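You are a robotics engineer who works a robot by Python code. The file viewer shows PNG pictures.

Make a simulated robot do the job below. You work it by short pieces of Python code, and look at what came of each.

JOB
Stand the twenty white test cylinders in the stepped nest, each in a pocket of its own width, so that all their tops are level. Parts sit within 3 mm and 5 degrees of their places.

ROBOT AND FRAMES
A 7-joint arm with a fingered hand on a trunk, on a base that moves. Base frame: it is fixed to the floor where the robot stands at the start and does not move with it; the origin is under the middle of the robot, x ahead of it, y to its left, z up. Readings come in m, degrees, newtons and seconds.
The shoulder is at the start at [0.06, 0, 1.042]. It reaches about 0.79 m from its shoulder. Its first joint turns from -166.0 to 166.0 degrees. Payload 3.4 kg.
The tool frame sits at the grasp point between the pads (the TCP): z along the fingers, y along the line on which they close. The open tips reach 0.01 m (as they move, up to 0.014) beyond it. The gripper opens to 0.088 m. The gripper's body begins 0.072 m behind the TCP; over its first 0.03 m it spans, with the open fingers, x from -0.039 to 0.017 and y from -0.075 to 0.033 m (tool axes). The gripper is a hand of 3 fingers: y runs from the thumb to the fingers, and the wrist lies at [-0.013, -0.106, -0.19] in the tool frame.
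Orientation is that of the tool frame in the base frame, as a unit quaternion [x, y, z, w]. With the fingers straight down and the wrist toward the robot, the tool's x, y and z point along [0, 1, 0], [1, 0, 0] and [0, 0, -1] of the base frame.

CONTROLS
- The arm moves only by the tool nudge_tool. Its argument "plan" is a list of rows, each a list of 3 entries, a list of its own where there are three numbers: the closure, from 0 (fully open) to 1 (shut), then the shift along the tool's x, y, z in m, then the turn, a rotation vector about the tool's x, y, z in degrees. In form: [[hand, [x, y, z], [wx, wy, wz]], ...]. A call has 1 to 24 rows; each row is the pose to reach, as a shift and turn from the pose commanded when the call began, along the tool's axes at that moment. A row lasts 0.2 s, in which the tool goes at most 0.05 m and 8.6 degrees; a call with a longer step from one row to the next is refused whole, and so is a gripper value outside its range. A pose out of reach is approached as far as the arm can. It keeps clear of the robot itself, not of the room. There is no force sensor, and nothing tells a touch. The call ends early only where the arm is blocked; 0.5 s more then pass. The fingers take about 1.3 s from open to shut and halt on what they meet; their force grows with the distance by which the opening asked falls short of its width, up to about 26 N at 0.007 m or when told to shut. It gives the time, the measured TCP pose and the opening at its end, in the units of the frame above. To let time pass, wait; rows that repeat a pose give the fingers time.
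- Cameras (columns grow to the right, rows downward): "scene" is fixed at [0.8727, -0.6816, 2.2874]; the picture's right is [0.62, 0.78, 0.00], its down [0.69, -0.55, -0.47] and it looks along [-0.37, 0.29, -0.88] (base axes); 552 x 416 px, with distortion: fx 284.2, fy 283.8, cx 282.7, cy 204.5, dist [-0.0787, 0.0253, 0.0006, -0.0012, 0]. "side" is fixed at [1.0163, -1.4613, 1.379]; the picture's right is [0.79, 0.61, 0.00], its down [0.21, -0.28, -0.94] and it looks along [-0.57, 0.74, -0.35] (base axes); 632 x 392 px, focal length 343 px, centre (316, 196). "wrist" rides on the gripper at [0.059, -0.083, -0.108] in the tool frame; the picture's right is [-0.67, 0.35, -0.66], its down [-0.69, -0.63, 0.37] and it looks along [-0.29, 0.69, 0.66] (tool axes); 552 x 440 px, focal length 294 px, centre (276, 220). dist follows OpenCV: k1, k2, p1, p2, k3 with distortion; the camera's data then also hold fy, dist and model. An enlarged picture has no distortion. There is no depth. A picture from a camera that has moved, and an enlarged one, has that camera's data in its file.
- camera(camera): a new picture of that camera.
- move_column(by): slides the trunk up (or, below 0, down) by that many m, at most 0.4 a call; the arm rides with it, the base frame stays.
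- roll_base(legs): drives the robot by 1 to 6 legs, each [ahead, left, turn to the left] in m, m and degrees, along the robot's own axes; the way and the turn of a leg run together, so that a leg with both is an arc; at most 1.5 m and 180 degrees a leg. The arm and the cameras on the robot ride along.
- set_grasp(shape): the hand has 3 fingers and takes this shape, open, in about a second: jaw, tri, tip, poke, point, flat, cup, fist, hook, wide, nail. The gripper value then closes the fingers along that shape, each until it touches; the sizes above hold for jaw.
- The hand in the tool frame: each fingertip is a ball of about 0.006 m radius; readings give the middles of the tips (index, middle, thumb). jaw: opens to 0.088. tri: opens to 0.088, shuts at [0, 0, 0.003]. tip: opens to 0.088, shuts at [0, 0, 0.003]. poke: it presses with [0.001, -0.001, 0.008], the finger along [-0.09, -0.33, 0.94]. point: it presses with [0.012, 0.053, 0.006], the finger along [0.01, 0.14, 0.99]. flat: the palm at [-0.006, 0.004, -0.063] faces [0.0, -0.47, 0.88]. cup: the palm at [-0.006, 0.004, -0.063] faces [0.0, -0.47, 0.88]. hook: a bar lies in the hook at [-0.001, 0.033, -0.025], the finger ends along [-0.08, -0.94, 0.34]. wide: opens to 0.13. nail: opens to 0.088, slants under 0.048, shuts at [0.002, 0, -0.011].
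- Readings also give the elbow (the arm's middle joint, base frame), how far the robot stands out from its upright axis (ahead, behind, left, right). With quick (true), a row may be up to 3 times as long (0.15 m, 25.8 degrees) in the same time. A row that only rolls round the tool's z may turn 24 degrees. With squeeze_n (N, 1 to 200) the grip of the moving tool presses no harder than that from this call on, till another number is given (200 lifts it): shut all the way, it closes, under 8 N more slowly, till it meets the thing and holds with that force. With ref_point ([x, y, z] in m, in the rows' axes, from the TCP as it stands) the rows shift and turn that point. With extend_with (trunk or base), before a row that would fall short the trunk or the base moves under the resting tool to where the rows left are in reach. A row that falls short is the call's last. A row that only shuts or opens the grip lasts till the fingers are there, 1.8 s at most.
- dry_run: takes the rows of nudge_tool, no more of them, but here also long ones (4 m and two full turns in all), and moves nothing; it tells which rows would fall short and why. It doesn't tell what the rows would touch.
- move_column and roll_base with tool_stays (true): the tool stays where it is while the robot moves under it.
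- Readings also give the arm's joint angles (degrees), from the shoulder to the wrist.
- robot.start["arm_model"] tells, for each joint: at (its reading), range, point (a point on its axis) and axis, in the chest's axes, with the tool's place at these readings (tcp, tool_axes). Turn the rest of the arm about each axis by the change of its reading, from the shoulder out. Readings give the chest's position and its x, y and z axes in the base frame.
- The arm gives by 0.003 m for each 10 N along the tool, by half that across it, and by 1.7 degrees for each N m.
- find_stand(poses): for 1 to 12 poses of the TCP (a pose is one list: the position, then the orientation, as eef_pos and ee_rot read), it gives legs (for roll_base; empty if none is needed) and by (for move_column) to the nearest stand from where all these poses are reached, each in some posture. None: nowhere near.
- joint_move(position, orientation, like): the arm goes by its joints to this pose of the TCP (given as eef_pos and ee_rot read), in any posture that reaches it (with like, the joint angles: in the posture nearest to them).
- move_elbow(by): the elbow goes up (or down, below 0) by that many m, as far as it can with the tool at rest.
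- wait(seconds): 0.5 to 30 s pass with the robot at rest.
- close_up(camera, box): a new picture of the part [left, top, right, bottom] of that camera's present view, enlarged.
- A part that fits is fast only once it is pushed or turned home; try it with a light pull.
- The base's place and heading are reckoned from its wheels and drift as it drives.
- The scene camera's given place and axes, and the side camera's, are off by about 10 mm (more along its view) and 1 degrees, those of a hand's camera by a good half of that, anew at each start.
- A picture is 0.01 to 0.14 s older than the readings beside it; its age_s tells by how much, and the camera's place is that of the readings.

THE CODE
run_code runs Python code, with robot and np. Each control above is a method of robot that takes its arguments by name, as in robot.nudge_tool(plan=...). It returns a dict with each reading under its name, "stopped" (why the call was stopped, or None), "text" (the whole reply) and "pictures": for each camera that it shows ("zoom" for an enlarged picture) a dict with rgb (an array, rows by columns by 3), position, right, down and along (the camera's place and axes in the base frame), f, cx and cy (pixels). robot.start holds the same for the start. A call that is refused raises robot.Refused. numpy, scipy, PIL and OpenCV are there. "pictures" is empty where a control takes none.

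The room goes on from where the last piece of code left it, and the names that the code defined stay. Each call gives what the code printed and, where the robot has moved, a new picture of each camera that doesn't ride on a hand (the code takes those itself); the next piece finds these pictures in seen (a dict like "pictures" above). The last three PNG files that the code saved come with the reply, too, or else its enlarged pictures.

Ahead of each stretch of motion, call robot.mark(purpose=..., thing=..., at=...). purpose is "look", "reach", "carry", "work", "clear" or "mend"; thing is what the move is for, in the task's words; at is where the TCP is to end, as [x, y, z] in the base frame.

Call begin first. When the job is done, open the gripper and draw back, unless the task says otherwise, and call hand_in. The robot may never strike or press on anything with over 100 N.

Request:
begin()

```text
The code runs in /workdir/runs/start0.
clock: 0.0
eef_pos: [0.443, -0.2363, 1.1669]
ee_rot: [0.707, 0.707, 0.0, 0.0]
finger_gap: 0.0878
shape: jaw
fingertips: [[0.0048, 0.0492, 0.0014], [-0.0095, 0.0494, 0.003], [-0.0001, -0.05, 0.0015]]
joint angles: [37.3, 7.1, -5.3, 77.9, 26.6, 68.2, -46.5]
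elbow: [0.1105, -0.0444, 1.2944]
trunk travel left (down, up): [-0.515, 0.075]
robot x, y, heading: [-0.001, 0.0041, -0.0]
stands out: [0.506, 0.245, 0.24, 0.299]
chest position: [-0.0003, -0.0004, 1.042]
chest axes: [[1.0, 0.0, 0.0004], [0.0, 1.0, -0.0002], [-0.0004, 0.0002, 1.0]]
at 0 s; pictures: scene, side
```

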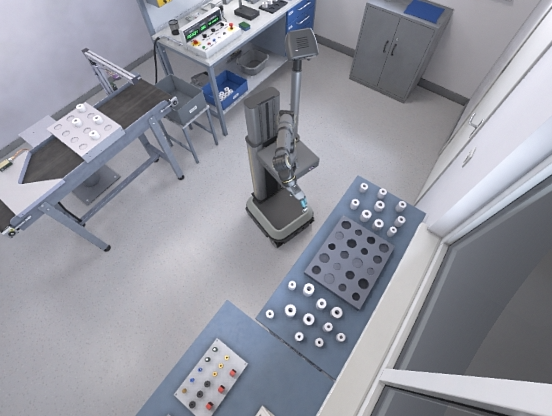

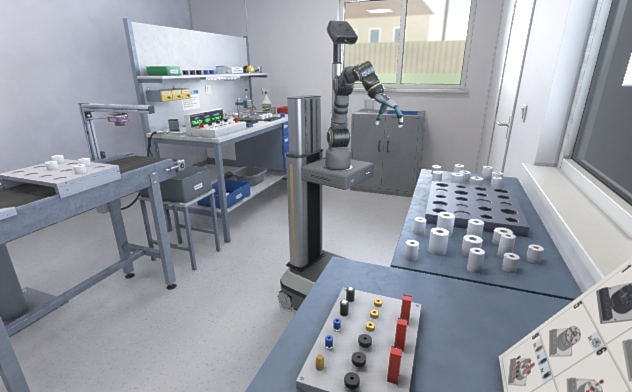

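```python
import numpy as np, cv2, json
from PIL import Image
print(robot.start.keys())
for k,v in robot.start.items():
    if k!='pictures': print(k, v)
for c,p in robot.start['pictures'].items():
    print(c, {k:v for k,v in p.items() if k!='rgb'})
def save(p,name): Image.fromarray(np.asarray(p['rgb']).astype(np.uint8)).save(name)
r=robot.close_up(camera='scene', box=[250,165,440,360])
z=r['pictures']['zoom']; print({k:v for k,v in z.items() if k!='rgb'}, z['rgb'].shape); save(z,'a.png')
r=robot.close_up(camera='side', box=[385,150,575,290])
z=r['pictures']['zoom']; print({k:v for k,v in z.items() if k!='rgb'}, z['rgb'].shape); save(z,'b.png')
r=robot.camera(camera='wrist')
z=r['pictures']['wrist']; print({k:v for k,v in z.items() if k!='rgb'}, z['rgb'].shape); save(z,'c.png')
```

```text
dict_keys(['stopped', 'text', 'clock', 'eef_pos', 'ee_rot', 'finger_gap', 'shape', 'fingertips', 'joint angles', 'elbow', 'trunk travel left (down, up)', 'robot x, y, heading', 'stands out', 'chest position', 'chest axes', 'pictures', 'arm_model'])
stopped None
text clock: 0.0
eef_pos: [0.443, -0.2363, 1.1669]
ee_rot: [0.707, 0.707, 0.0, 0.0]
finger_gap: 0.0878
shape: jaw
fingertips: [[0.0048, 0.0492, 0.0014], [-0.0095, 0.0494, 0.003], [-0.0001, -0.05, 0.0015]]
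joint angles: [37.3, 7.1, -5.3, 77.9, 26.6, 68.2, -46.5]
elbow: [0.1105, -0.0444, 1.2944]
trunk travel left (down, up): [-0.515, 0.075]
robot x, y, heading: [-0.001, 0.0041, -0.0]
stands out: [0.506, 0.245, 0.24, 0.299]
chest position: [-0.0003, -0.0004, 1.042]
chest axes: [[1.0, 0.0, 0.0004], [0.0, 1.0, -0.0002], [-0.0004, 0.0002, 1.0]]
clock 0.0
eef_pos [0.443, -0.2363, 1.1669]
ee_rot [0.707, 0.707, 0.0, 0.0]
finger_gap 0.0878
shape jaw
fingertips [[0.0048, 0.0492, 0.0014], [-0.0095, 0.0494, 0.003], [-0.0001, -0.05, 0.0015]]
joint angles [37.3, 7.1, -5.3, 77.9, 26.6, 68.2, -46.5]
elbow [0.1105, -0.0444, 1.2944]
trunk travel left (down, up) [-0.515, 0.075]
robot x, y, heading [-0.001, 0.0041, -0.0]
stands out [0.506, 0.245, 0.24, 0.299]
chest position [-0.0003, -0.0004, 1.042]
chest axes [[1.0, 0.0, 0.0004], [0.0, 1.0, -0.0002], [-0.0004, 0.0002, 1.0]]
arm_model {'at': [37.27, 7.13, -5.32, 77.86, 26.63, 68.16, -46.46], 'range': [[-164.0, 164.0], [-84.0, 118.0], [-147.0, 147.0], [2.0, 147.0], [-164.0, 164.0], [-115.0, 115.0], [-172.0, 172.0]], 'point': [[0.0604, -0.0001, -0.1532], [0.0605, -0.0002, 0.0003], [0.0682, -0.0061, 0.0778], [0.1113, -0.0428, 0.2544], [0.1824, -0.1074, 0.2972], [0.3376, -0.2495, 0.3157], [0.3797, -0.2495, 0.2598]], 'axis': [[-0.0004, 0.0002, -1.0], [0.6056, 0.7958, -0.0001], [0.0993, -0.0754, 0.9922], [0.6761, 0.7367, -0.0117], [0.7346, -0.6728, 0.0874], [0.5791, 0.6889, 0.436], [0.6015, 0.0, -0.7989]], 'slides': [False, False, False, False, False, False, False], 'tcp': [0.4434, -0.2368, 0.1258], 'tool_axes': [[0.0, 1.0, 0.0001], [1.0, 0.0, -0.0004], [-0.0004, 0.0001, -1.0]]}
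scene {'position': array([ 0.8727, -0.6816,  2.2874]), 'right': array([0.6246, 0.7809, 0.    ]), 'down': array([ 0.6901, -0.5519, -0.4682]), 'along': array([-0.3656,  0.2924, -0.8836]), 'f': 284.2, 'cx': 282.7, 'cy': 204.5, 'fy': 283.8, 'dist': array([-0.0787,  0.0253,  0.0006, -0.0012,  0.    ]), 'model': 'radial', 'age_s': 0.027}
wrist {'position': array([ 0.3586, -0.178 ,  1.2767]), 'right': array([ 0.3481, -0.6695,  0.6563]), 'down': array([-0.6297, -0.6855, -0.3654]), 'along': array([ 0.6946, -0.286 , -0.6601]), 'f': 293.5, 'cx': 276.0, 'cy': 220.0, 'age_s': 0.018}
side {'position': array([ 1.0163, -1.4613,  1.379 ]), 'right': array([0.7942, 0.6076, 0.    ]), 'down': array([ 0.2119, -0.277 , -0.9372]), 'along': array([-0.5694,  0.7444, -0.3488]), 'f': 343.4, 'cx': 316.0, 'cy': 196.0, 'age_s': 0.048}
{'position': array([ 0.8727, -0.6816,  2.2874]), 'right': array([0.6246, 0.7809, 0.    ]), 'down': array([ 0.6901, -0.5519, -0.4682]), 'along': array([-0.3656,  0.2924, -0.8836]), 'f': 583.9, 'cx': 141.4, 'cy': 83.5, 'age_s': 0.027} (417, 552, 3)
{'position': array([ 1.0163, -1.4613,  1.379 ]), 'right': array([0.7942, 0.6076, 0.    ]), 'down': array([ 0.2119, -0.277 , -0.9372]), 'along': array([-0.5694,  0.7444, -0.3488]), 'f': 961.6, 'cx': -143.2, 'cy': 128.8, 'age_s': 0.048} (392, 632, 3)
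{'position': array([ 0.3586, -0.178 ,  1.2767]), 'right': array([ 0.3481, -0.6695,  0.6563]), 'down': array([-0.6297, -0.6855, -0.3654]), 'along': array([ 0.6946, -0.286 , -0.6601]), 'f': 293.5, 'cx': 276.0, 'cy': 220.0, 'age_s': 0.018} (440, 552, 3)
at 0 s; pictures: a.png, b.png, c.png
```

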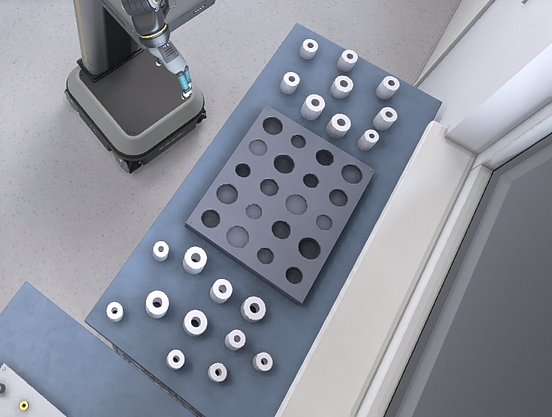

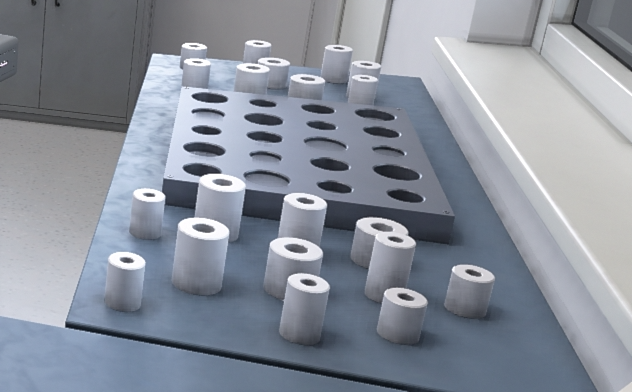

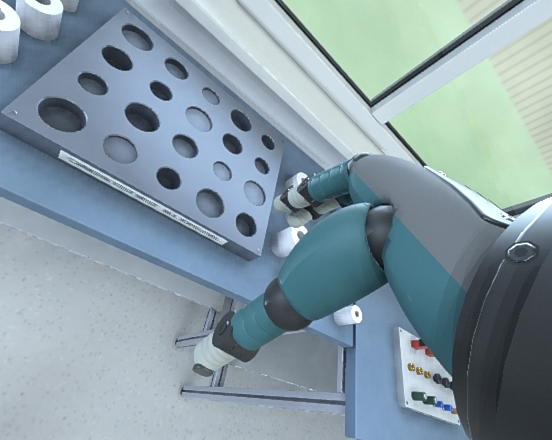

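```python
def zoom(cam,box,name=None):
    r=robot.close_up(camera=cam, box=box); z=r['pictures']['zoom']
    if name: save(z,name)
    return z
Z={}
Z['sc_nest']=zoom('scene',[300,210,400,310],'a.png')
Z['sc_L']=zoom('scene',[335,172,425,242],'b.png')
Z['sc_R']=zoom('scene',[258,276,352,352],'c.png')
for k,z in Z.items(): print(k,z['f'],z['cx'],z['cy'],z['rgb'].shape)
```

```text
sc_nest 1156.2 -3.9 -22.6 (417, 552, 3)
sc_L 1655.5 -300.5 193.9 (417, 552, 3)
sc_R 1494.2 155.1 -378.5 (417, 552, 3)
at 0 s; pictures: a.png, b.png, c.png
```

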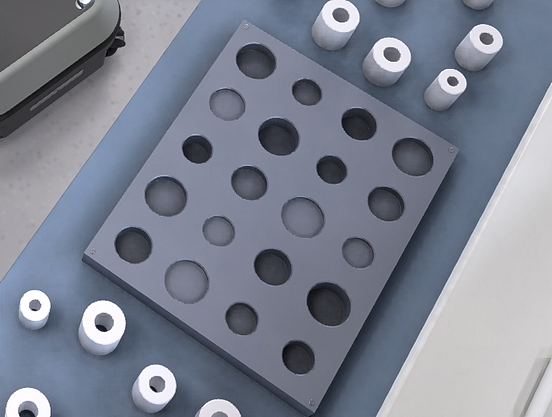

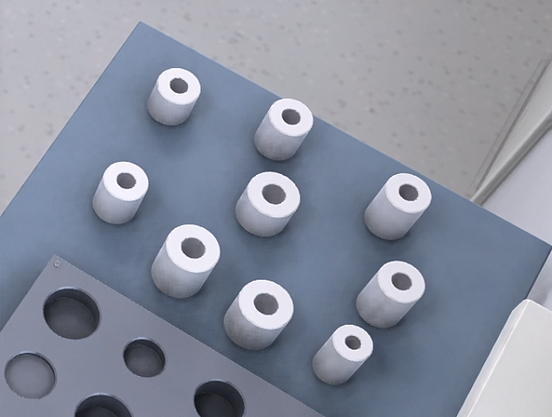

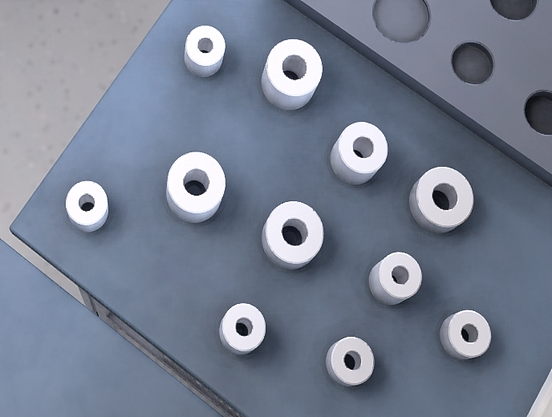

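```python
Z['si_nest']=zoom('side',[422,170,532,238],'a.png')
Z['si_L']=zoom('side',[420,150,520,205],'b.png')
Z['si_R']=zoom('side',[398,200,552,282],'c.png')
for k,z in Z.items(): print(k,z['f'],z['cx'],z['cy'],z['rgb'].shape)
```

```text
sc_nest 1156.2 -3.9 -22.6 (417, 552, 3)
sc_L 1655.5 -300.5 193.9 (417, 552, 3)
sc_R 1494.2 155.1 -378.5 (417, 552, 3)
si_nest 1973.1 -609.0 150.0 (392, 632, 3)
si_L 2170.5 -657.3 312.9 (392, 632, 3)
si_R 1409.4 -336.5 11.3 (392, 632, 3)
at 0 s; pictures: a.png, b.png, c.png
```

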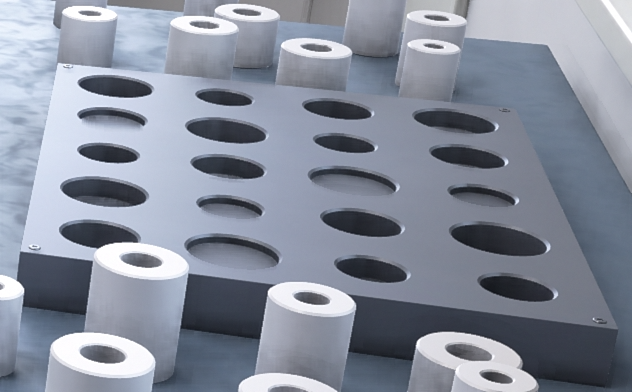

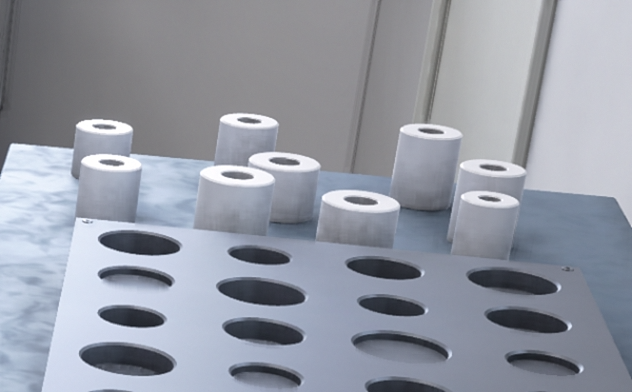

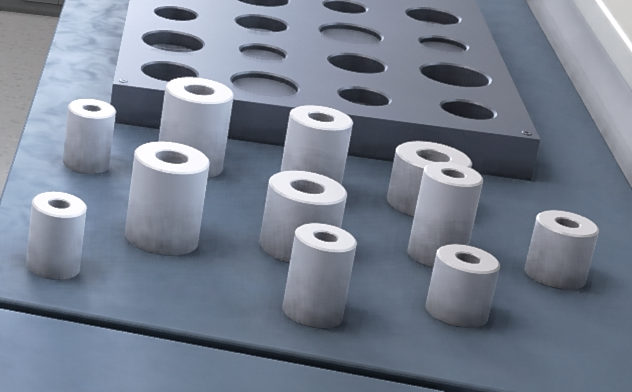

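```python
Z['w_lab']=zoom('wrist',[50,135,240,260],'a.png')
Z['w_nest']=zoom('wrist',[0,0,300,260],'b.png')
Z['si_poster']=zoom('side',[495,260,632,392],'c.png')
```

```text
at 0 s; pictures: a.png, b.png, c.png
```

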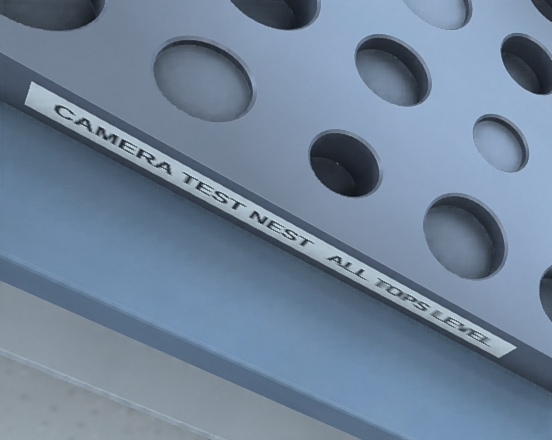

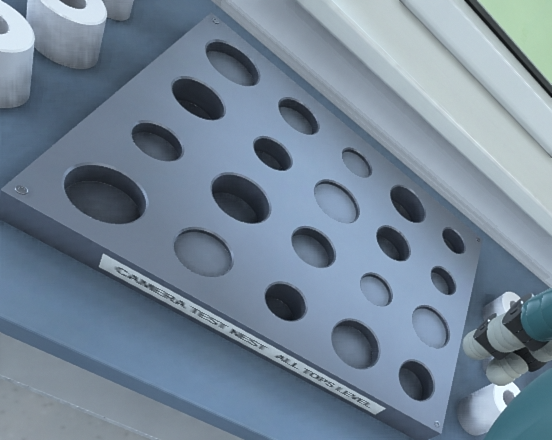

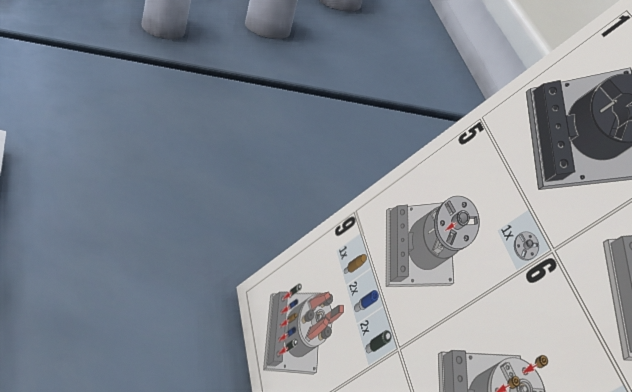

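```python
from scipy.optimize import least_squares
from scipy.spatial.transform import Rotation as Rot
def camR(p):
    R=np.array([p['right'],p['down'],p['along']],float)
    U,_,Vt=np.linalg.svd(R); return U@Vt
def proj(p,X,corr=None):
    R=camR(p); C=np.array(p['position'],float)
    if corr is not None:
        C=C+corr[:3]; R=R@Rot.from_rotvec(corr[3:6]).as_matrix().T
    q=(np.asarray(X)-C)@R.T
    return np.stack([p['cx']+p['f']*q[...,0]/q[...,2], p['cy']+p['f']*q[...,1]/q[...,2]],-1)
def ray(p,uv,corr=None):
    R=camR(p); C=np.array(p['position'],float)
    if corr is not None:
        C=C+corr[:3]; R=R@Rot.from_rotvec(corr[3:6]).as_matrix().T
    uv=np.asarray(uv,float)
    d=np.stack([(uv[...,0]-p['cx'])/p['f'],(uv[...,1]-p['cy'])/p['f'],np.ones(uv.shape[:-1])],-1)@R
    return C,d/np.linalg.norm(d,axis=-1,keepdims=True)
def onz(p,uv,z,corr=None):
    C,d=ray(p,uv,corr); t=(z-C[2])/d[...,2]; return C+t[...,None]*d
def tri(obs):
    A=np.zeros((3,3));b=np.zeros(3)
    for p,uv,c in obs:
        C,d=ray(p,uv,c); M=np.eye(3)-np.outer(d,d); A+=M; b+=M@C
    return np.linalg.solve(A,b)
pk={'sc_nest':[(255,61),(226,104),(197,149),(165,196),(133,245),(306,91),(278,136),(249,183),(218,230),(186,281),(358,123),(331,169),(302,217),(272,267),(241,318),(412,156),(385,203),(357,252),(328,303),(298,357)],
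'si_nest':[(115,86),(112,117),(108,152),(104,191),(100,234),(224,97),(227,130),(228,167),(230,207),(233,251),(338,109),(345,143),(353,181),(363,222),(372,269),(455,121),(468,156),(483,196),(500,239),(518,287)],
'w_nest':[(105,194),(203,251),(285,301),(355,344),(416,380),(157,141),(241,197),(313,247),(376,289),(430,326),(198,98),(272,153),(336,201),(392,243),(443,280),(232,62),(298,116),(356,162),(407,203),(454,240)]}
np.set_printoptions(precision=4,suppress=True,linewidth=160)
P0=np.array([tri([(Z[k],pk[k][i],None) for k in pk]) for i in range(20)])
print(P0)
ks=list(pk)
def res(v):
    c=v[:18].reshape(3,6); zt=v[18]; xy=v[19:].reshape(20,2)
    X=np.c_[xy,np.full(20,zt)]
    r=[(proj(Z[k],X,c[j])-np.array(pk[k])).ravel()/0.7 for j,k in enumerate(ks)]
    sig=np.array([[.008]*3+[.012]*3,[.008]*3+[.012]*3,[.004]*3+[.007]*3])
    return np.concatenate(r+[(c/sig).ravel()])
s=least_squares(res,np.r_[np.zeros(18),P0[:,2].mean(),P0[:,:2].ravel()])
print(s.cost, s.x[:18].reshape(3,6), s.x[18]); print(s.x[19:].reshape(20,2))
cov=np.linalg.inv(s.jac.T@s.jac); print(np.sqrt(np.diag(cov))[18:23])
corr0={'scene':s.x[:6],'side':s.x[6:12],'wrist':s.x[12:18]}; zt0=s.x[18]; PXY0=s.x[19:].reshape(20,2)
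```

```text
[[ 0.6016 -0.0265  0.9089]
 [ 0.6227 -0.0958  0.9079]
 [ 0.644  -0.1654  0.9057]
 [ 0.6651 -0.2366  0.9038]
 [ 0.687  -0.3078  0.9026]
 [ 0.6731 -0.0053  0.9091]
 [ 0.6949 -0.0745  0.9074]
 [ 0.7163 -0.1449  0.9051]
 [ 0.7372 -0.2156  0.9044]
 [ 0.7589 -0.2868  0.9031]
 [ 0.7452  0.0161  0.9085]
 [ 0.7666 -0.0535  0.9071]
 [ 0.7881 -0.124   0.9055]
 [ 0.8098 -0.1948  0.9044]
 [ 0.8312 -0.2664  0.904 ]
 [ 0.8173  0.0375  0.9082]
 [ 0.8384 -0.0329  0.9071]
 [ 0.8602 -0.1032  0.9058]
 [ 0.8819 -0.1737  0.9049]
 [ 0.9039 -0.2459  0.905 ]]
14.983620884191229 [[ 0.0031  0.0053  0.0077  0.008  -0.0051  0.0033]
 [-0.0011  0.0039 -0.0127 -0.0037  0.0007 -0.0116]
 [-0.0005 -0.0023  0.0012 -0.0005  0.0104 -0.0013]] 0.8902691970453669
[[ 0.6099 -0.0094]
 [ 0.6312 -0.0818]
 [ 0.6521 -0.1546]
 [ 0.6729 -0.2278]
 [ 0.6943 -0.3006]
 [ 0.6831  0.0119]
 [ 0.7047 -0.0605]
 [ 0.7254 -0.134 ]
 [ 0.7461 -0.2067]
 [ 0.7672 -0.2793]
 [ 0.7566  0.0335]
 [ 0.7775 -0.0394]
 [ 0.7985 -0.1125]
 [ 0.8198 -0.1851]
 [ 0.8405 -0.2583]
 [ 0.8298  0.0552]
 [ 0.8505 -0.0182]
 [ 0.8718 -0.0911]
 [ 0.893  -0.1636]
 [ 0.914  -0.237 ]]
[0.0047 0.0041 0.005  0.004  0.0047]
at 0 s; pictures: none, as the robot has not moved
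```

```python
SZ={'scene':(552,416,284.2),'side':(632,392,343.4),'wrist':(552,440,293.5)}
def mosaic(cam,box,k=6,ov=0.86):
    W,H,f0=SZ[cam]; tw,th=W/k,H/k
    l,t,r,b=box
    nx=max(1,int(np.ceil((r-l-tw)/(tw*ov)))+1); ny=max(1,int(np.ceil((b-t-th)/(th*ov)))+1)
    tiles=[]
    for y in np.linspace(t,max(t,b-th),ny):
        for x in np.linspace(l,max(l,r-tw),nx):
            x=min(x,W-tw); y=min(y,H-th)
            tiles.append(zoom(cam,[float(x),float(y),float(x+tw),float(y+th)]))
    F=f0*k
    ext=np.array([[(0-z['cx'])/z['f'],(0-z['cy'])/z['f'],(z['rgb'].shape[1]-z['cx'])/z['f'],(z['rgb'].shape[0]-z['cy'])/z['f']] for z in tiles])
    x0,y0=ext[:,0].min(),ext[:,1].min(); x1,y1=ext[:,2].max(),ext[:,3].max()
    cx,cy=-x0*F,-y0*F; Wm,Hm=int((x1-x0)*F),int((y1-y0)*F)
    acc=np.zeros((Hm,Wm,3),np.float32); wt=np.zeros((Hm,Wm),np.float32)
    for z in tiles:
        s=F/z['f']; h,w=z['rgb'].shape[:2]
        # pixel centres at +0.5
        M=np.array([[s,0,cx-s*z['cx']+0.5*s-0.5],[0,s,cy-s*z['cy']+0.5*s-0.5]])
        wx=np.minimum(np.arange(w),np.arange(w)[::-1]); wy=np.minimum(np.arange(h),np.arange(h)[::-1])
        ww=(np.clip(np.minimum.outer(wy,wx)-2,0,20)/20).astype(np.float32)
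        a=cv2.warpAffine(np.asarray(z['rgb']).astype(np.float32),M,(Wm,Hm),flags=cv2.INTER_LINEAR)
        w2=cv2.warpAffine(ww,M,(Wm,Hm),flags=cv2.INTER_LINEAR)
        acc+=a*w2[...,None]; wt+=w2
    img=acc/np.maximum(wt,1e-6)[...,None]
    o={kk:tiles[0][kk] for kk in ('position','right','down','along')}
    o.update(f=F,cx=cx,cy=cy,rgb=img,cam=cam); return o
import time; t0=time.time()
M={}
M['scene']=mosaic('scene',[255,170,430,356])
M['side']=mosaic('side',[396,155,556,282])
M['wrist']=mosaic('wrist',[0,0,370,330])
print(time.time()-t0,[m['rgb'].shape for m in M.values()])
save(M['scene'],'a.png');save(M['side'],'b.png');save(M['wrist'],'c.png')
```

```text
47.90239357948303 [(1161, 1098, 3), (762, 960, 3), (1979, 2219, 3)]
at 0 s; pictures: a.png, b.png
```

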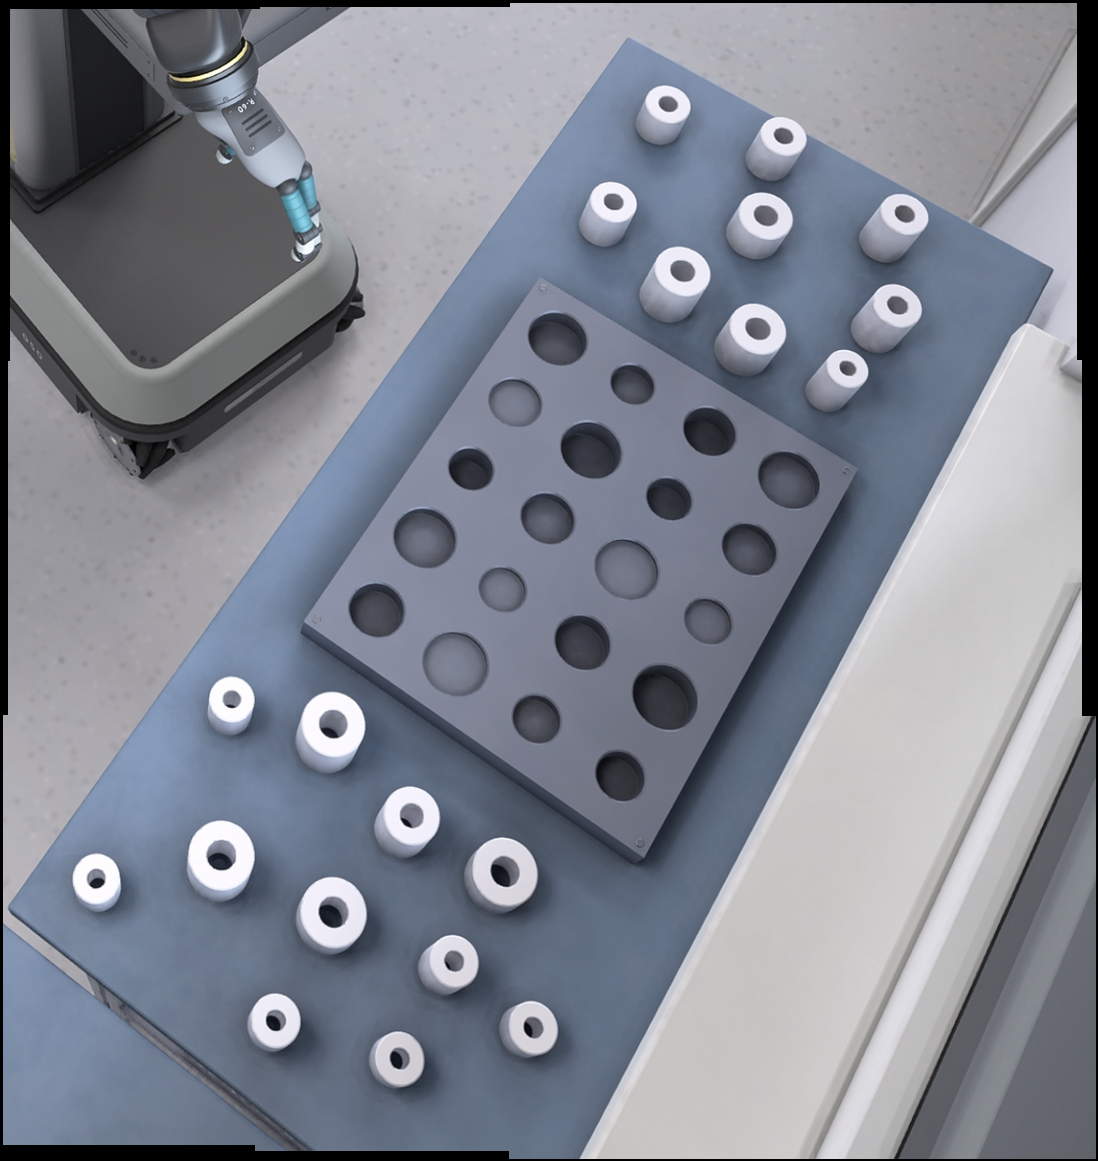

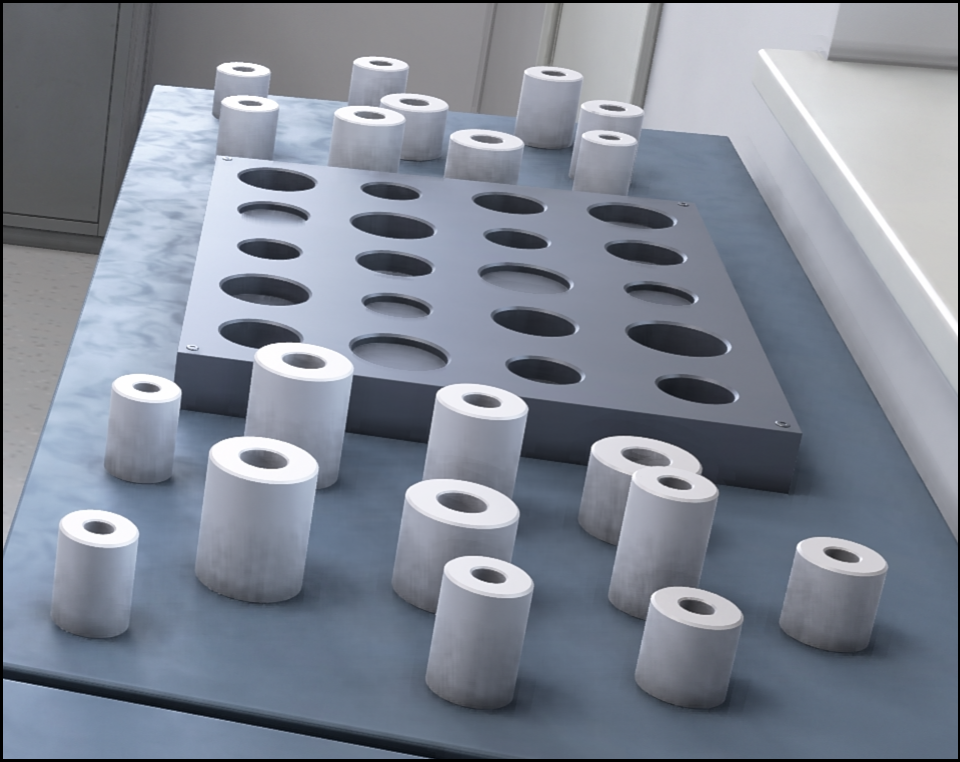

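```python
im=M['wrist']['rgb']
Image.fromarray(im[:1550,:1750].astype(np.uint8)).resize((1400,1240),Image.LANCZOS).save('a.png')
```

```text
at 0 s; pictures: a.png
```

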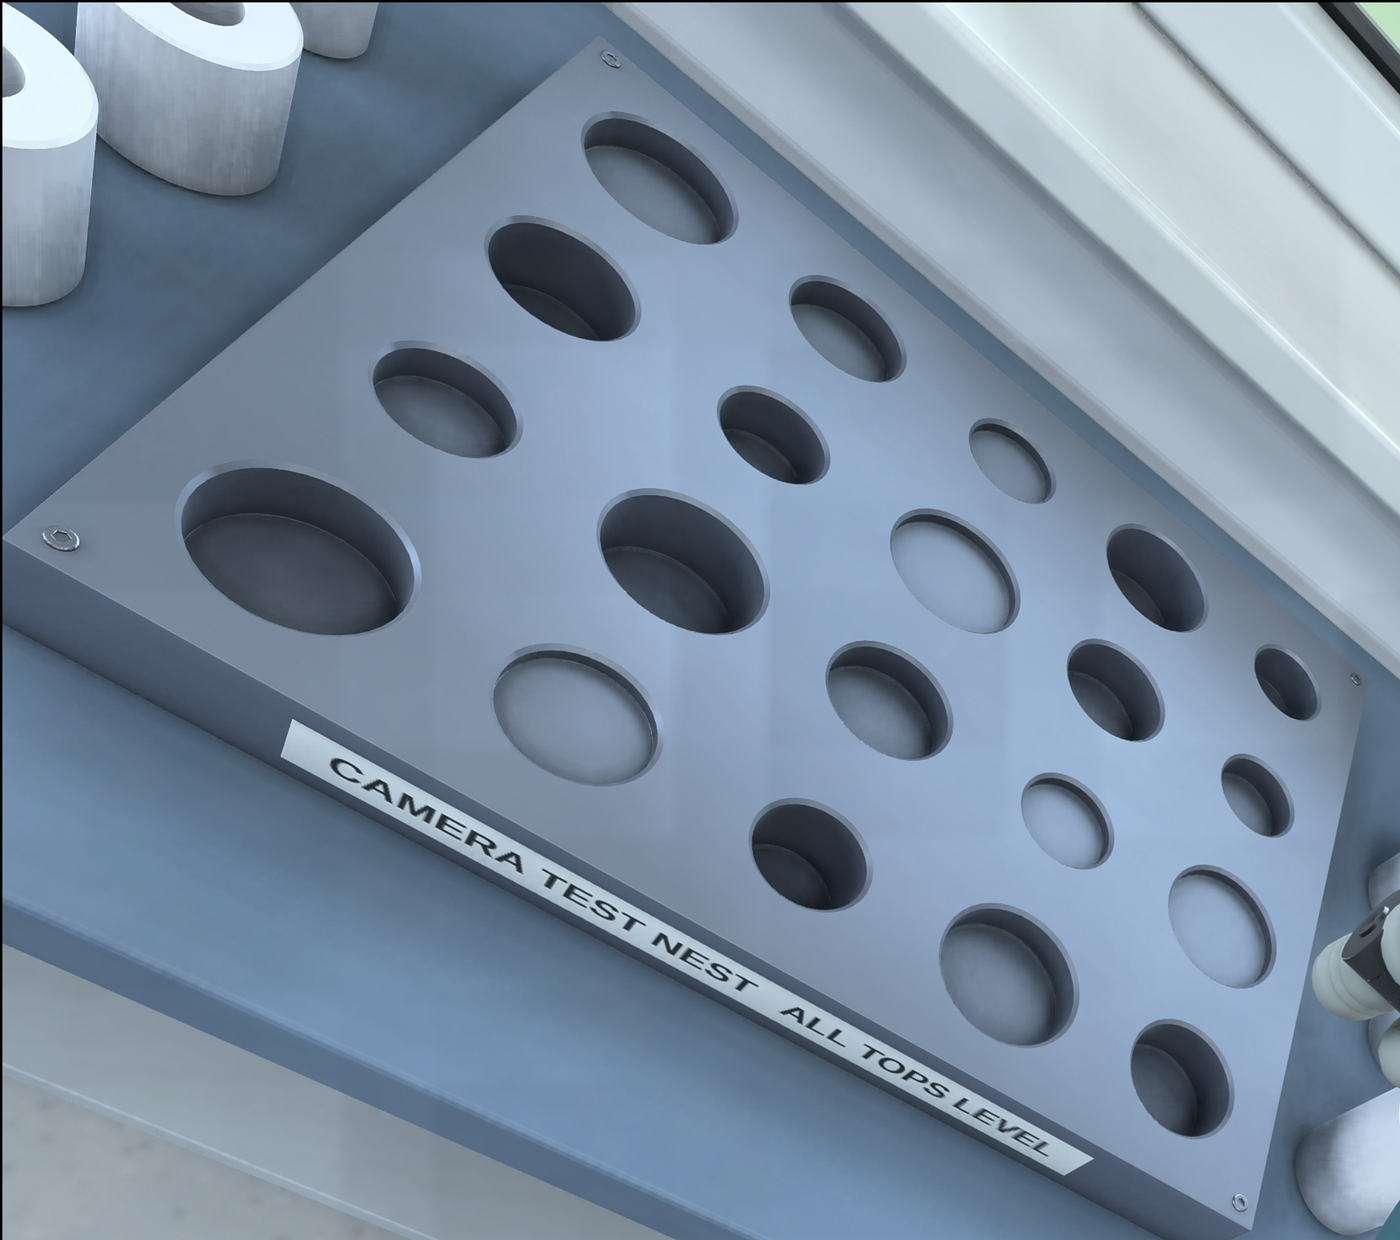

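```python
from scipy.ndimage import map_coordinates, gaussian_filter
def samp(m,X,corr,gray=True):
    uv=proj(m,X,corr)-0.5
    if gray:
        if 'g' not in m: m['g']=gaussian_filter(np.asarray(m['rgb'],np.float32).mean(2),0.7)
        return map_coordinates(m['g'],[uv[...,1],uv[...,0]],order=1,mode='constant',cval=np.nan)
    return cv2.remap(np.asarray(m['rgb'],np.float32),uv[...,0].astype(np.float32),uv[...,1].astype(np.float32),cv2.INTER_CUBIC)
def patch(m,c,corr,half=0.034,n=272):
    g=np.linspace(half,-half,n); X=np.stack(list(np.meshgrid(g,g,indexing='ij'))+[np.zeros((n,n))],-1)+c
    return samp(m,X,corr,False)
for cam,nm in (('wrist','a.png'),('scene','b.png'),('side','c.png')):
    rows=[np.hstack([patch(M[cam],np.r_[PXY0[i*5+j],zt0],corr0[cam]) for j in range(5)]) for i in (3,2,1,0)]
    Image.fromarray(np.clip(np.vstack(rows)*1.3,0,255).astype(np.uint8)).save(nm)
```

```text
at 0 s; pictures: a.png, b.png, c.png
```

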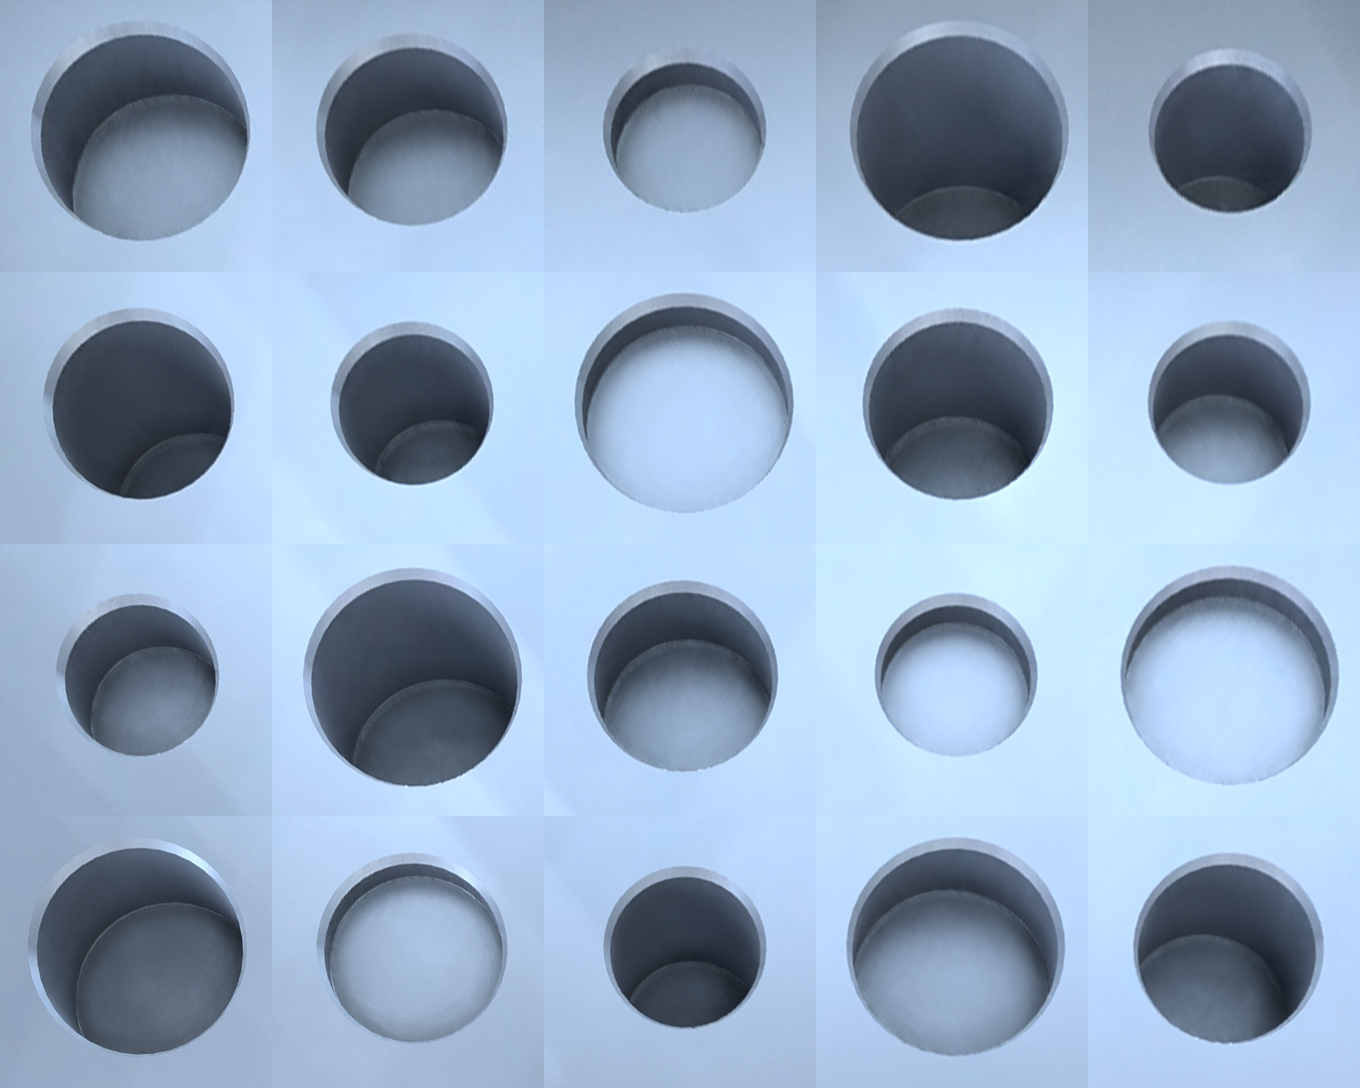

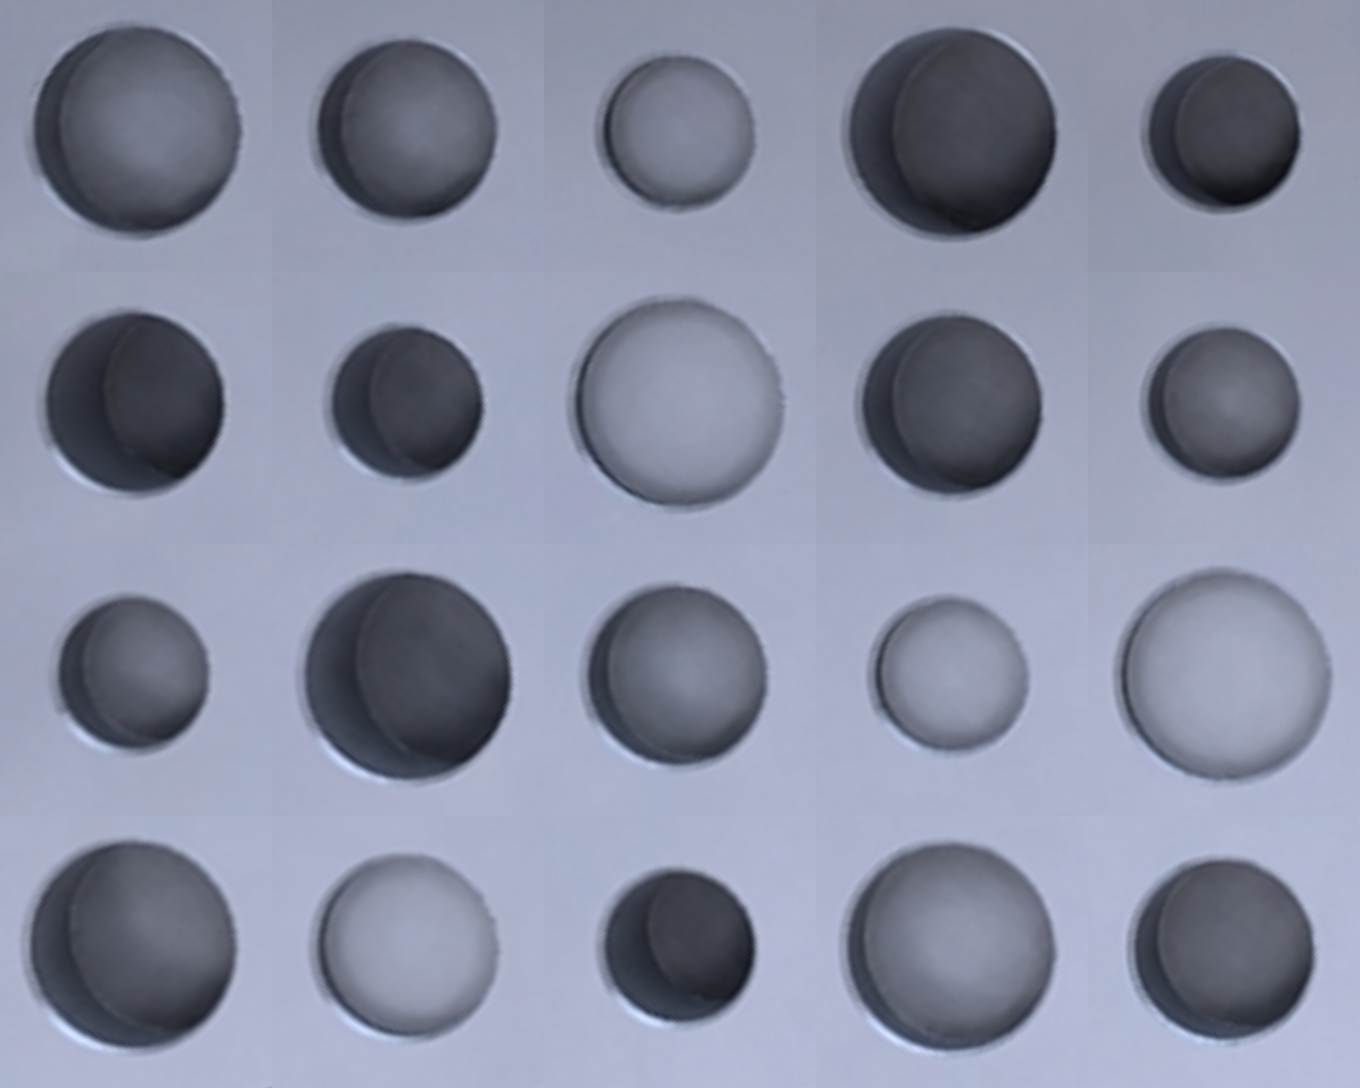

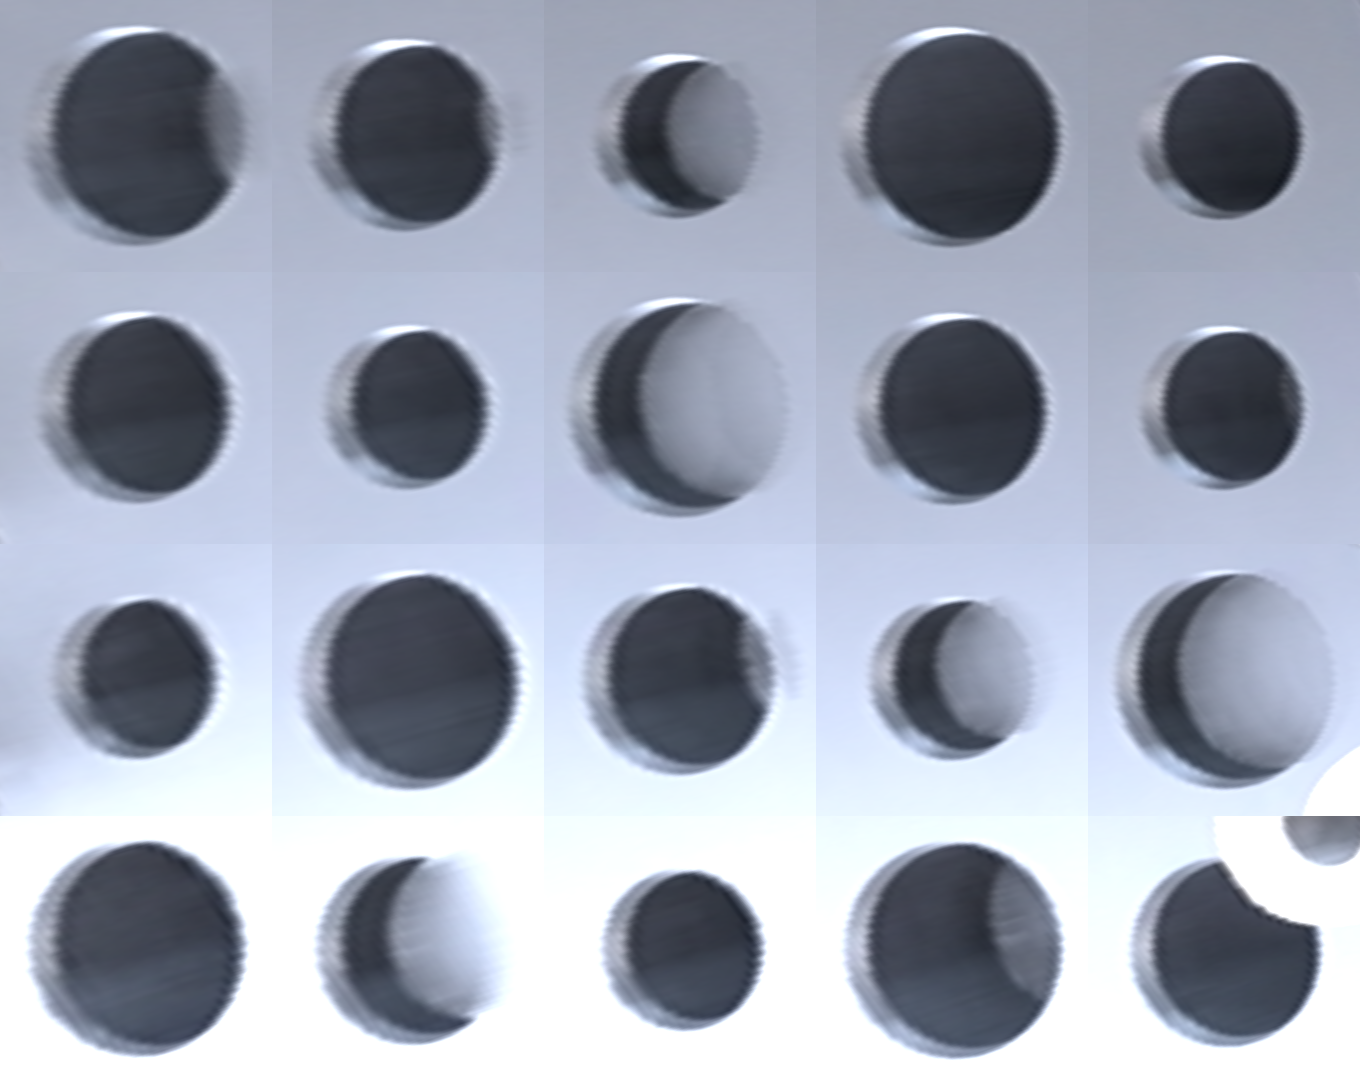

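```python
names=['L%d'%i for i in range(9)]+['R%d'%i for i in range(11)]
sc=[(667,103),(783,135),(904,213),(613,201),(765,214),(682,270),(758,328),(897,305),(847,368),(232,698),(333,722),(411,814),(506,871),(221,853),(97,878),(333,911),(454,960),(533,1026),(276,1019),(399,1058)]
si=[(243,69),(380,63),(553,73),(250,103),(414,102),(368,115),(486,139),(612,108),(609,137),(146,387),(304,360),(482,400),(645,456),(263,458),(99,527),(462,502),(675,483),(841,555),(488,575),(696,606)]
CT0=np.array([tri([(M['scene'],np.array(a)+.5,corr0['scene']),(M['side'],np.array(b)+.5,corr0['side'])]) for a,b in zip(sc,si)])
ang=np.linspace(0,2*np.pi,90,endpoint=False); U=np.stack([np.cos(ang),np.sin(ang),0*ang],-1)
for n,c,a,b in zip(names,CT0,sc,si):
    rs=np.arange(0.012,0.03,0.0002)
    g=samp(M['scene'],c+rs[:,None,None]*U[None],corr0['scene']); d=-np.diff(g,axis=0).mean(1)
    print(n,c,'D~%.1f'%(2000*rs[np.argmax(d)]),proj(M['scene'],c,corr0['scene'])-a,proj(M['side'],c,corr0['side'])-b)
# pocket classes by eye: outer diameter
cls=[2,1,0,2,1, 0,2,1,0,2, 1,0,2,1,0, 2,1,0,2,0]
PR0=np.array([0.01885,0.02235,0.02585])[cls]
for i in range(20):
    c=np.r_[PXY0[i],zt0]; C=np.array(M['wrist']['position']); v=(c-C)[:2]; a0=np.arctan2(v[1],v[0])
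    aa=a0+np.linspace(-.45,.45,25); UU=np.stack([np.cos(aa),np.sin(aa),0*aa],-1)
    ds=np.arange(0.003,0.04,0.0001)
    g=samp(M['wrist'],c+PR0[i]*UU[None]-ds[:,None,None]*np.array([0,0,1.]),corr0['wrist']).mean(1)
    dg=np.gradient(gaussian_filter(np.log(g),2))
    pkx=[j for j in range(1,len(ds)-1) if dg[j]>dg[j-1] and dg[j]>=dg[j+1]]
    pkx=sorted(pkx,key=lambda j:-dg[j])[:3]
    print(i,cls[i],[(round(ds[j]*1000,1),round(dg[j]*100,1)) for j in pkx])
```

```text
L0 [0.5    0.2473 0.8952] D~41.6 [0.0734 0.2307] [1.0898 0.598 ]
L1 [0.5952 0.3028 0.9036] D~40.8 [-0.2793 -0.003 ] [1.5907 0.6472]
L2 [0.723  0.3221 0.9119] D~42.8 [-0.209   0.0246] [1.5246 0.6038]
L3 [0.5458 0.1244 0.9031] D~42.4 [0.0747 0.2227] [1.1152 0.6035]
L4 [0.6417 0.2309 0.8952] D~48.0 [0.1997 0.2991] [0.9378 0.5587]
L5 [0.6364 0.118  0.9111] D~48.8 [-0.3515 -0.0786] [1.7746 0.6837]
L6 [0.7175 0.1338 0.9033] D~49.2 [-0.3875 -0.1261] [1.8704 0.6703]
L7 [0.7806 0.2443 0.9117] D~42.4 [-0.3071 -0.0661] [1.7233 0.6173]
L8 [0.7936 0.1617 0.912 ] D~36.0 [-0.2647 -0.054 ] [1.7025 0.6221]
R0 [ 0.678  -0.4428  0.9032] D~35.6 [0.3325 0.3756] [0.812  0.5685]
R1 [ 0.7447 -0.3948  0.9196] D~48.8 [0.7834 0.7269] [-0.0447  0.3959]
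R2 [ 0.8342 -0.3932  0.92  ] D~42.4 [0.5878 0.5777] [0.3176 0.4692]
R3 [ 0.9091 -0.3592  0.8964] D~49.2 [-0.651  -0.5912] [3.0279 0.8893]
R4 [ 0.7655 -0.5259  0.9198] D~49.2 [0.8434 0.7849] [-0.2131  0.3494]
R5 [ 0.7189 -0.61    0.9038] D~35.6 [0.4717 0.4782] [0.5583 0.5142]
R6 [ 0.849  -0.4838  0.9042] D~49.6 [0.4219 0.4279] [0.6739 0.5329]
R7 [ 0.9304 -0.4378  0.9201] D~35.2 [0.1522 0.1509] [1.3169 0.6279]
R8 [ 1.0006 -0.4184  0.8963] D~35.2 [-0.2318 -0.2882] [2.34  0.777]
R9 [ 0.8787 -0.5663  0.9123] D~35.2 [0.2078 0.2133] [1.2053 0.6398]
R10 [ 0.9546 -0.5109  0.897 ] D~35.6 [-0.0857 -0.1255] [1.9989 0.7673]
0 2 [(np.float64(20.3), np.float32(3.7)), (np.float64(24.1), np.float32(0.5)), (np.float64(26.5), np.float32(0.4))]
1 1 [(np.float64(5.0), np.float32(2.9)), (np.float64(9.0), np.float32(1.1)), (np.float64(16.9), np.float32(0.1))]
2 0 [(np.float64(28.3), np.float32(3.2)), (np.float64(33.0), np.float32(0.3)), (np.float64(34.3), np.float32(0.3))]
3 2 [(np.float64(12.0), np.float32(3.3)), (np.float64(21.3), np.float32(0.6)), (np.float64(16.4), np.float32(0.5))]
4 1 [(np.float64(20.3), np.float32(3.2)), (np.float64(25.0), np.float32(0.3)), (np.float64(27.0), np.float32(0.3))]
5 0 [(np.float64(12.6), np.float32(3.8)), (np.float64(39.4), np.float32(0.7)), (np.float64(16.3), np.float32(0.7))]
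6 2 [(np.float64(29.2), np.float32(3.0)), (np.float64(34.1), np.float32(0.4)), (np.float64(19.5), np.float32(-0.1))]
7 1 [(np.float64(12.6), np.float32(4.1)), (np.float64(20.7), np.float32(0.9)), (np.float64(21.6), np.float32(0.8))]
8 0 [(np.float64(4.3), np.float32(3.0)), (np.float64(7.7), np.float32(1.7)), (np.float64(39.4), np.float32(0.5))]
9 2 [(np.float64(4.2), np.float32(2.4)), (np.float64(7.6), np.float32(1.5)), (np.float64(17.8), np.float32(0.0))]
10 1 [(np.float64(28.9), np.float32(3.4)), (np.float64(39.4), np.float32(2.5)), (np.float64(39.0), np.float32(2.5))]
11 0 [(np.float64(34.9), np.float32(3.1)), (np.float64(20.8), np.float32(3.1)), (np.float64(33.2), np.float32(2.5))]
12 2 [(np.float64(4.7), np.float32(2.9)), (np.float64(7.6), np.float32(1.8)), (np.float64(16.2), np.float32(0.0))]
13 1 [(np.float64(20.7), np.float32(3.1)), (np.float64(39.5), np.float32(2.0)), (np.float64(37.4), np.float32(1.6))]
14 0 [(np.float64(12.3), np.float32(3.5)), (np.float64(30.8), np.float32(1.3)), (np.float64(18.6), np.float32(0.9))]
15 2 [(np.float64(13.0), np.float32(3.4)), (np.float64(16.6), np.float32(1.1)), (np.float64(39.5), np.float32(0.5))]
16 1 [(np.float64(12.6), np.float32(3.2)), (np.float64(35.0), np.float32(1.1)), (np.float64(17.9), np.float32(1.0))]
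17 0 [(np.float64(4.7), np.float32(3.1)), (np.float64(7.4), np.float32(1.4)), (np.float64(29.2), np.float32(0.7))]
18 2 [(np.float64(39.1), np.float32(3.2)), (np.float64(28.5), np.float32(2.4)), (np.float64(36.9), np.float32(2.2))]
19 0 [(np.float64(26.6), np.float32(3.8)), (np.float64(20.4), np.float32(2.3)), (np.float64(35.9), np.float32(0.1))]
at 0 s; pictures: none, as the robot has not moved
```

```python
Z['hand_si']=zoom('side',[330,62,435,135],'a.png')
Z['base_si']=zoom('side',[255,130,455,330],'b.png')
Z['base_sc']=zoom('scene',[200,130,380,340],'c.png')
zb=0.856
print('table corners', onz(M['scene'],[[628,38],[1053,270],[9,907]],zb,corr0['scene']))
print('nest corners', onz(M['scene'],[[541,278],[857,468],[645,856],[303,623]],zt0,corr0['scene']))
```

```text
table corners [[ 0.4106  0.2985  0.856 ]
 [ 0.8445  0.4262  0.856 ]
 [ 0.6871 -0.6749  0.856 ]]
nest corners [[ 0.5585  0.0222  0.8903]
 [ 0.8606  0.1098  0.8903]
 [ 0.9693 -0.265   0.8903]
 [ 0.665  -0.3557  0.8903]]
at 0 s; pictures: a.png, b.png, c.png
```

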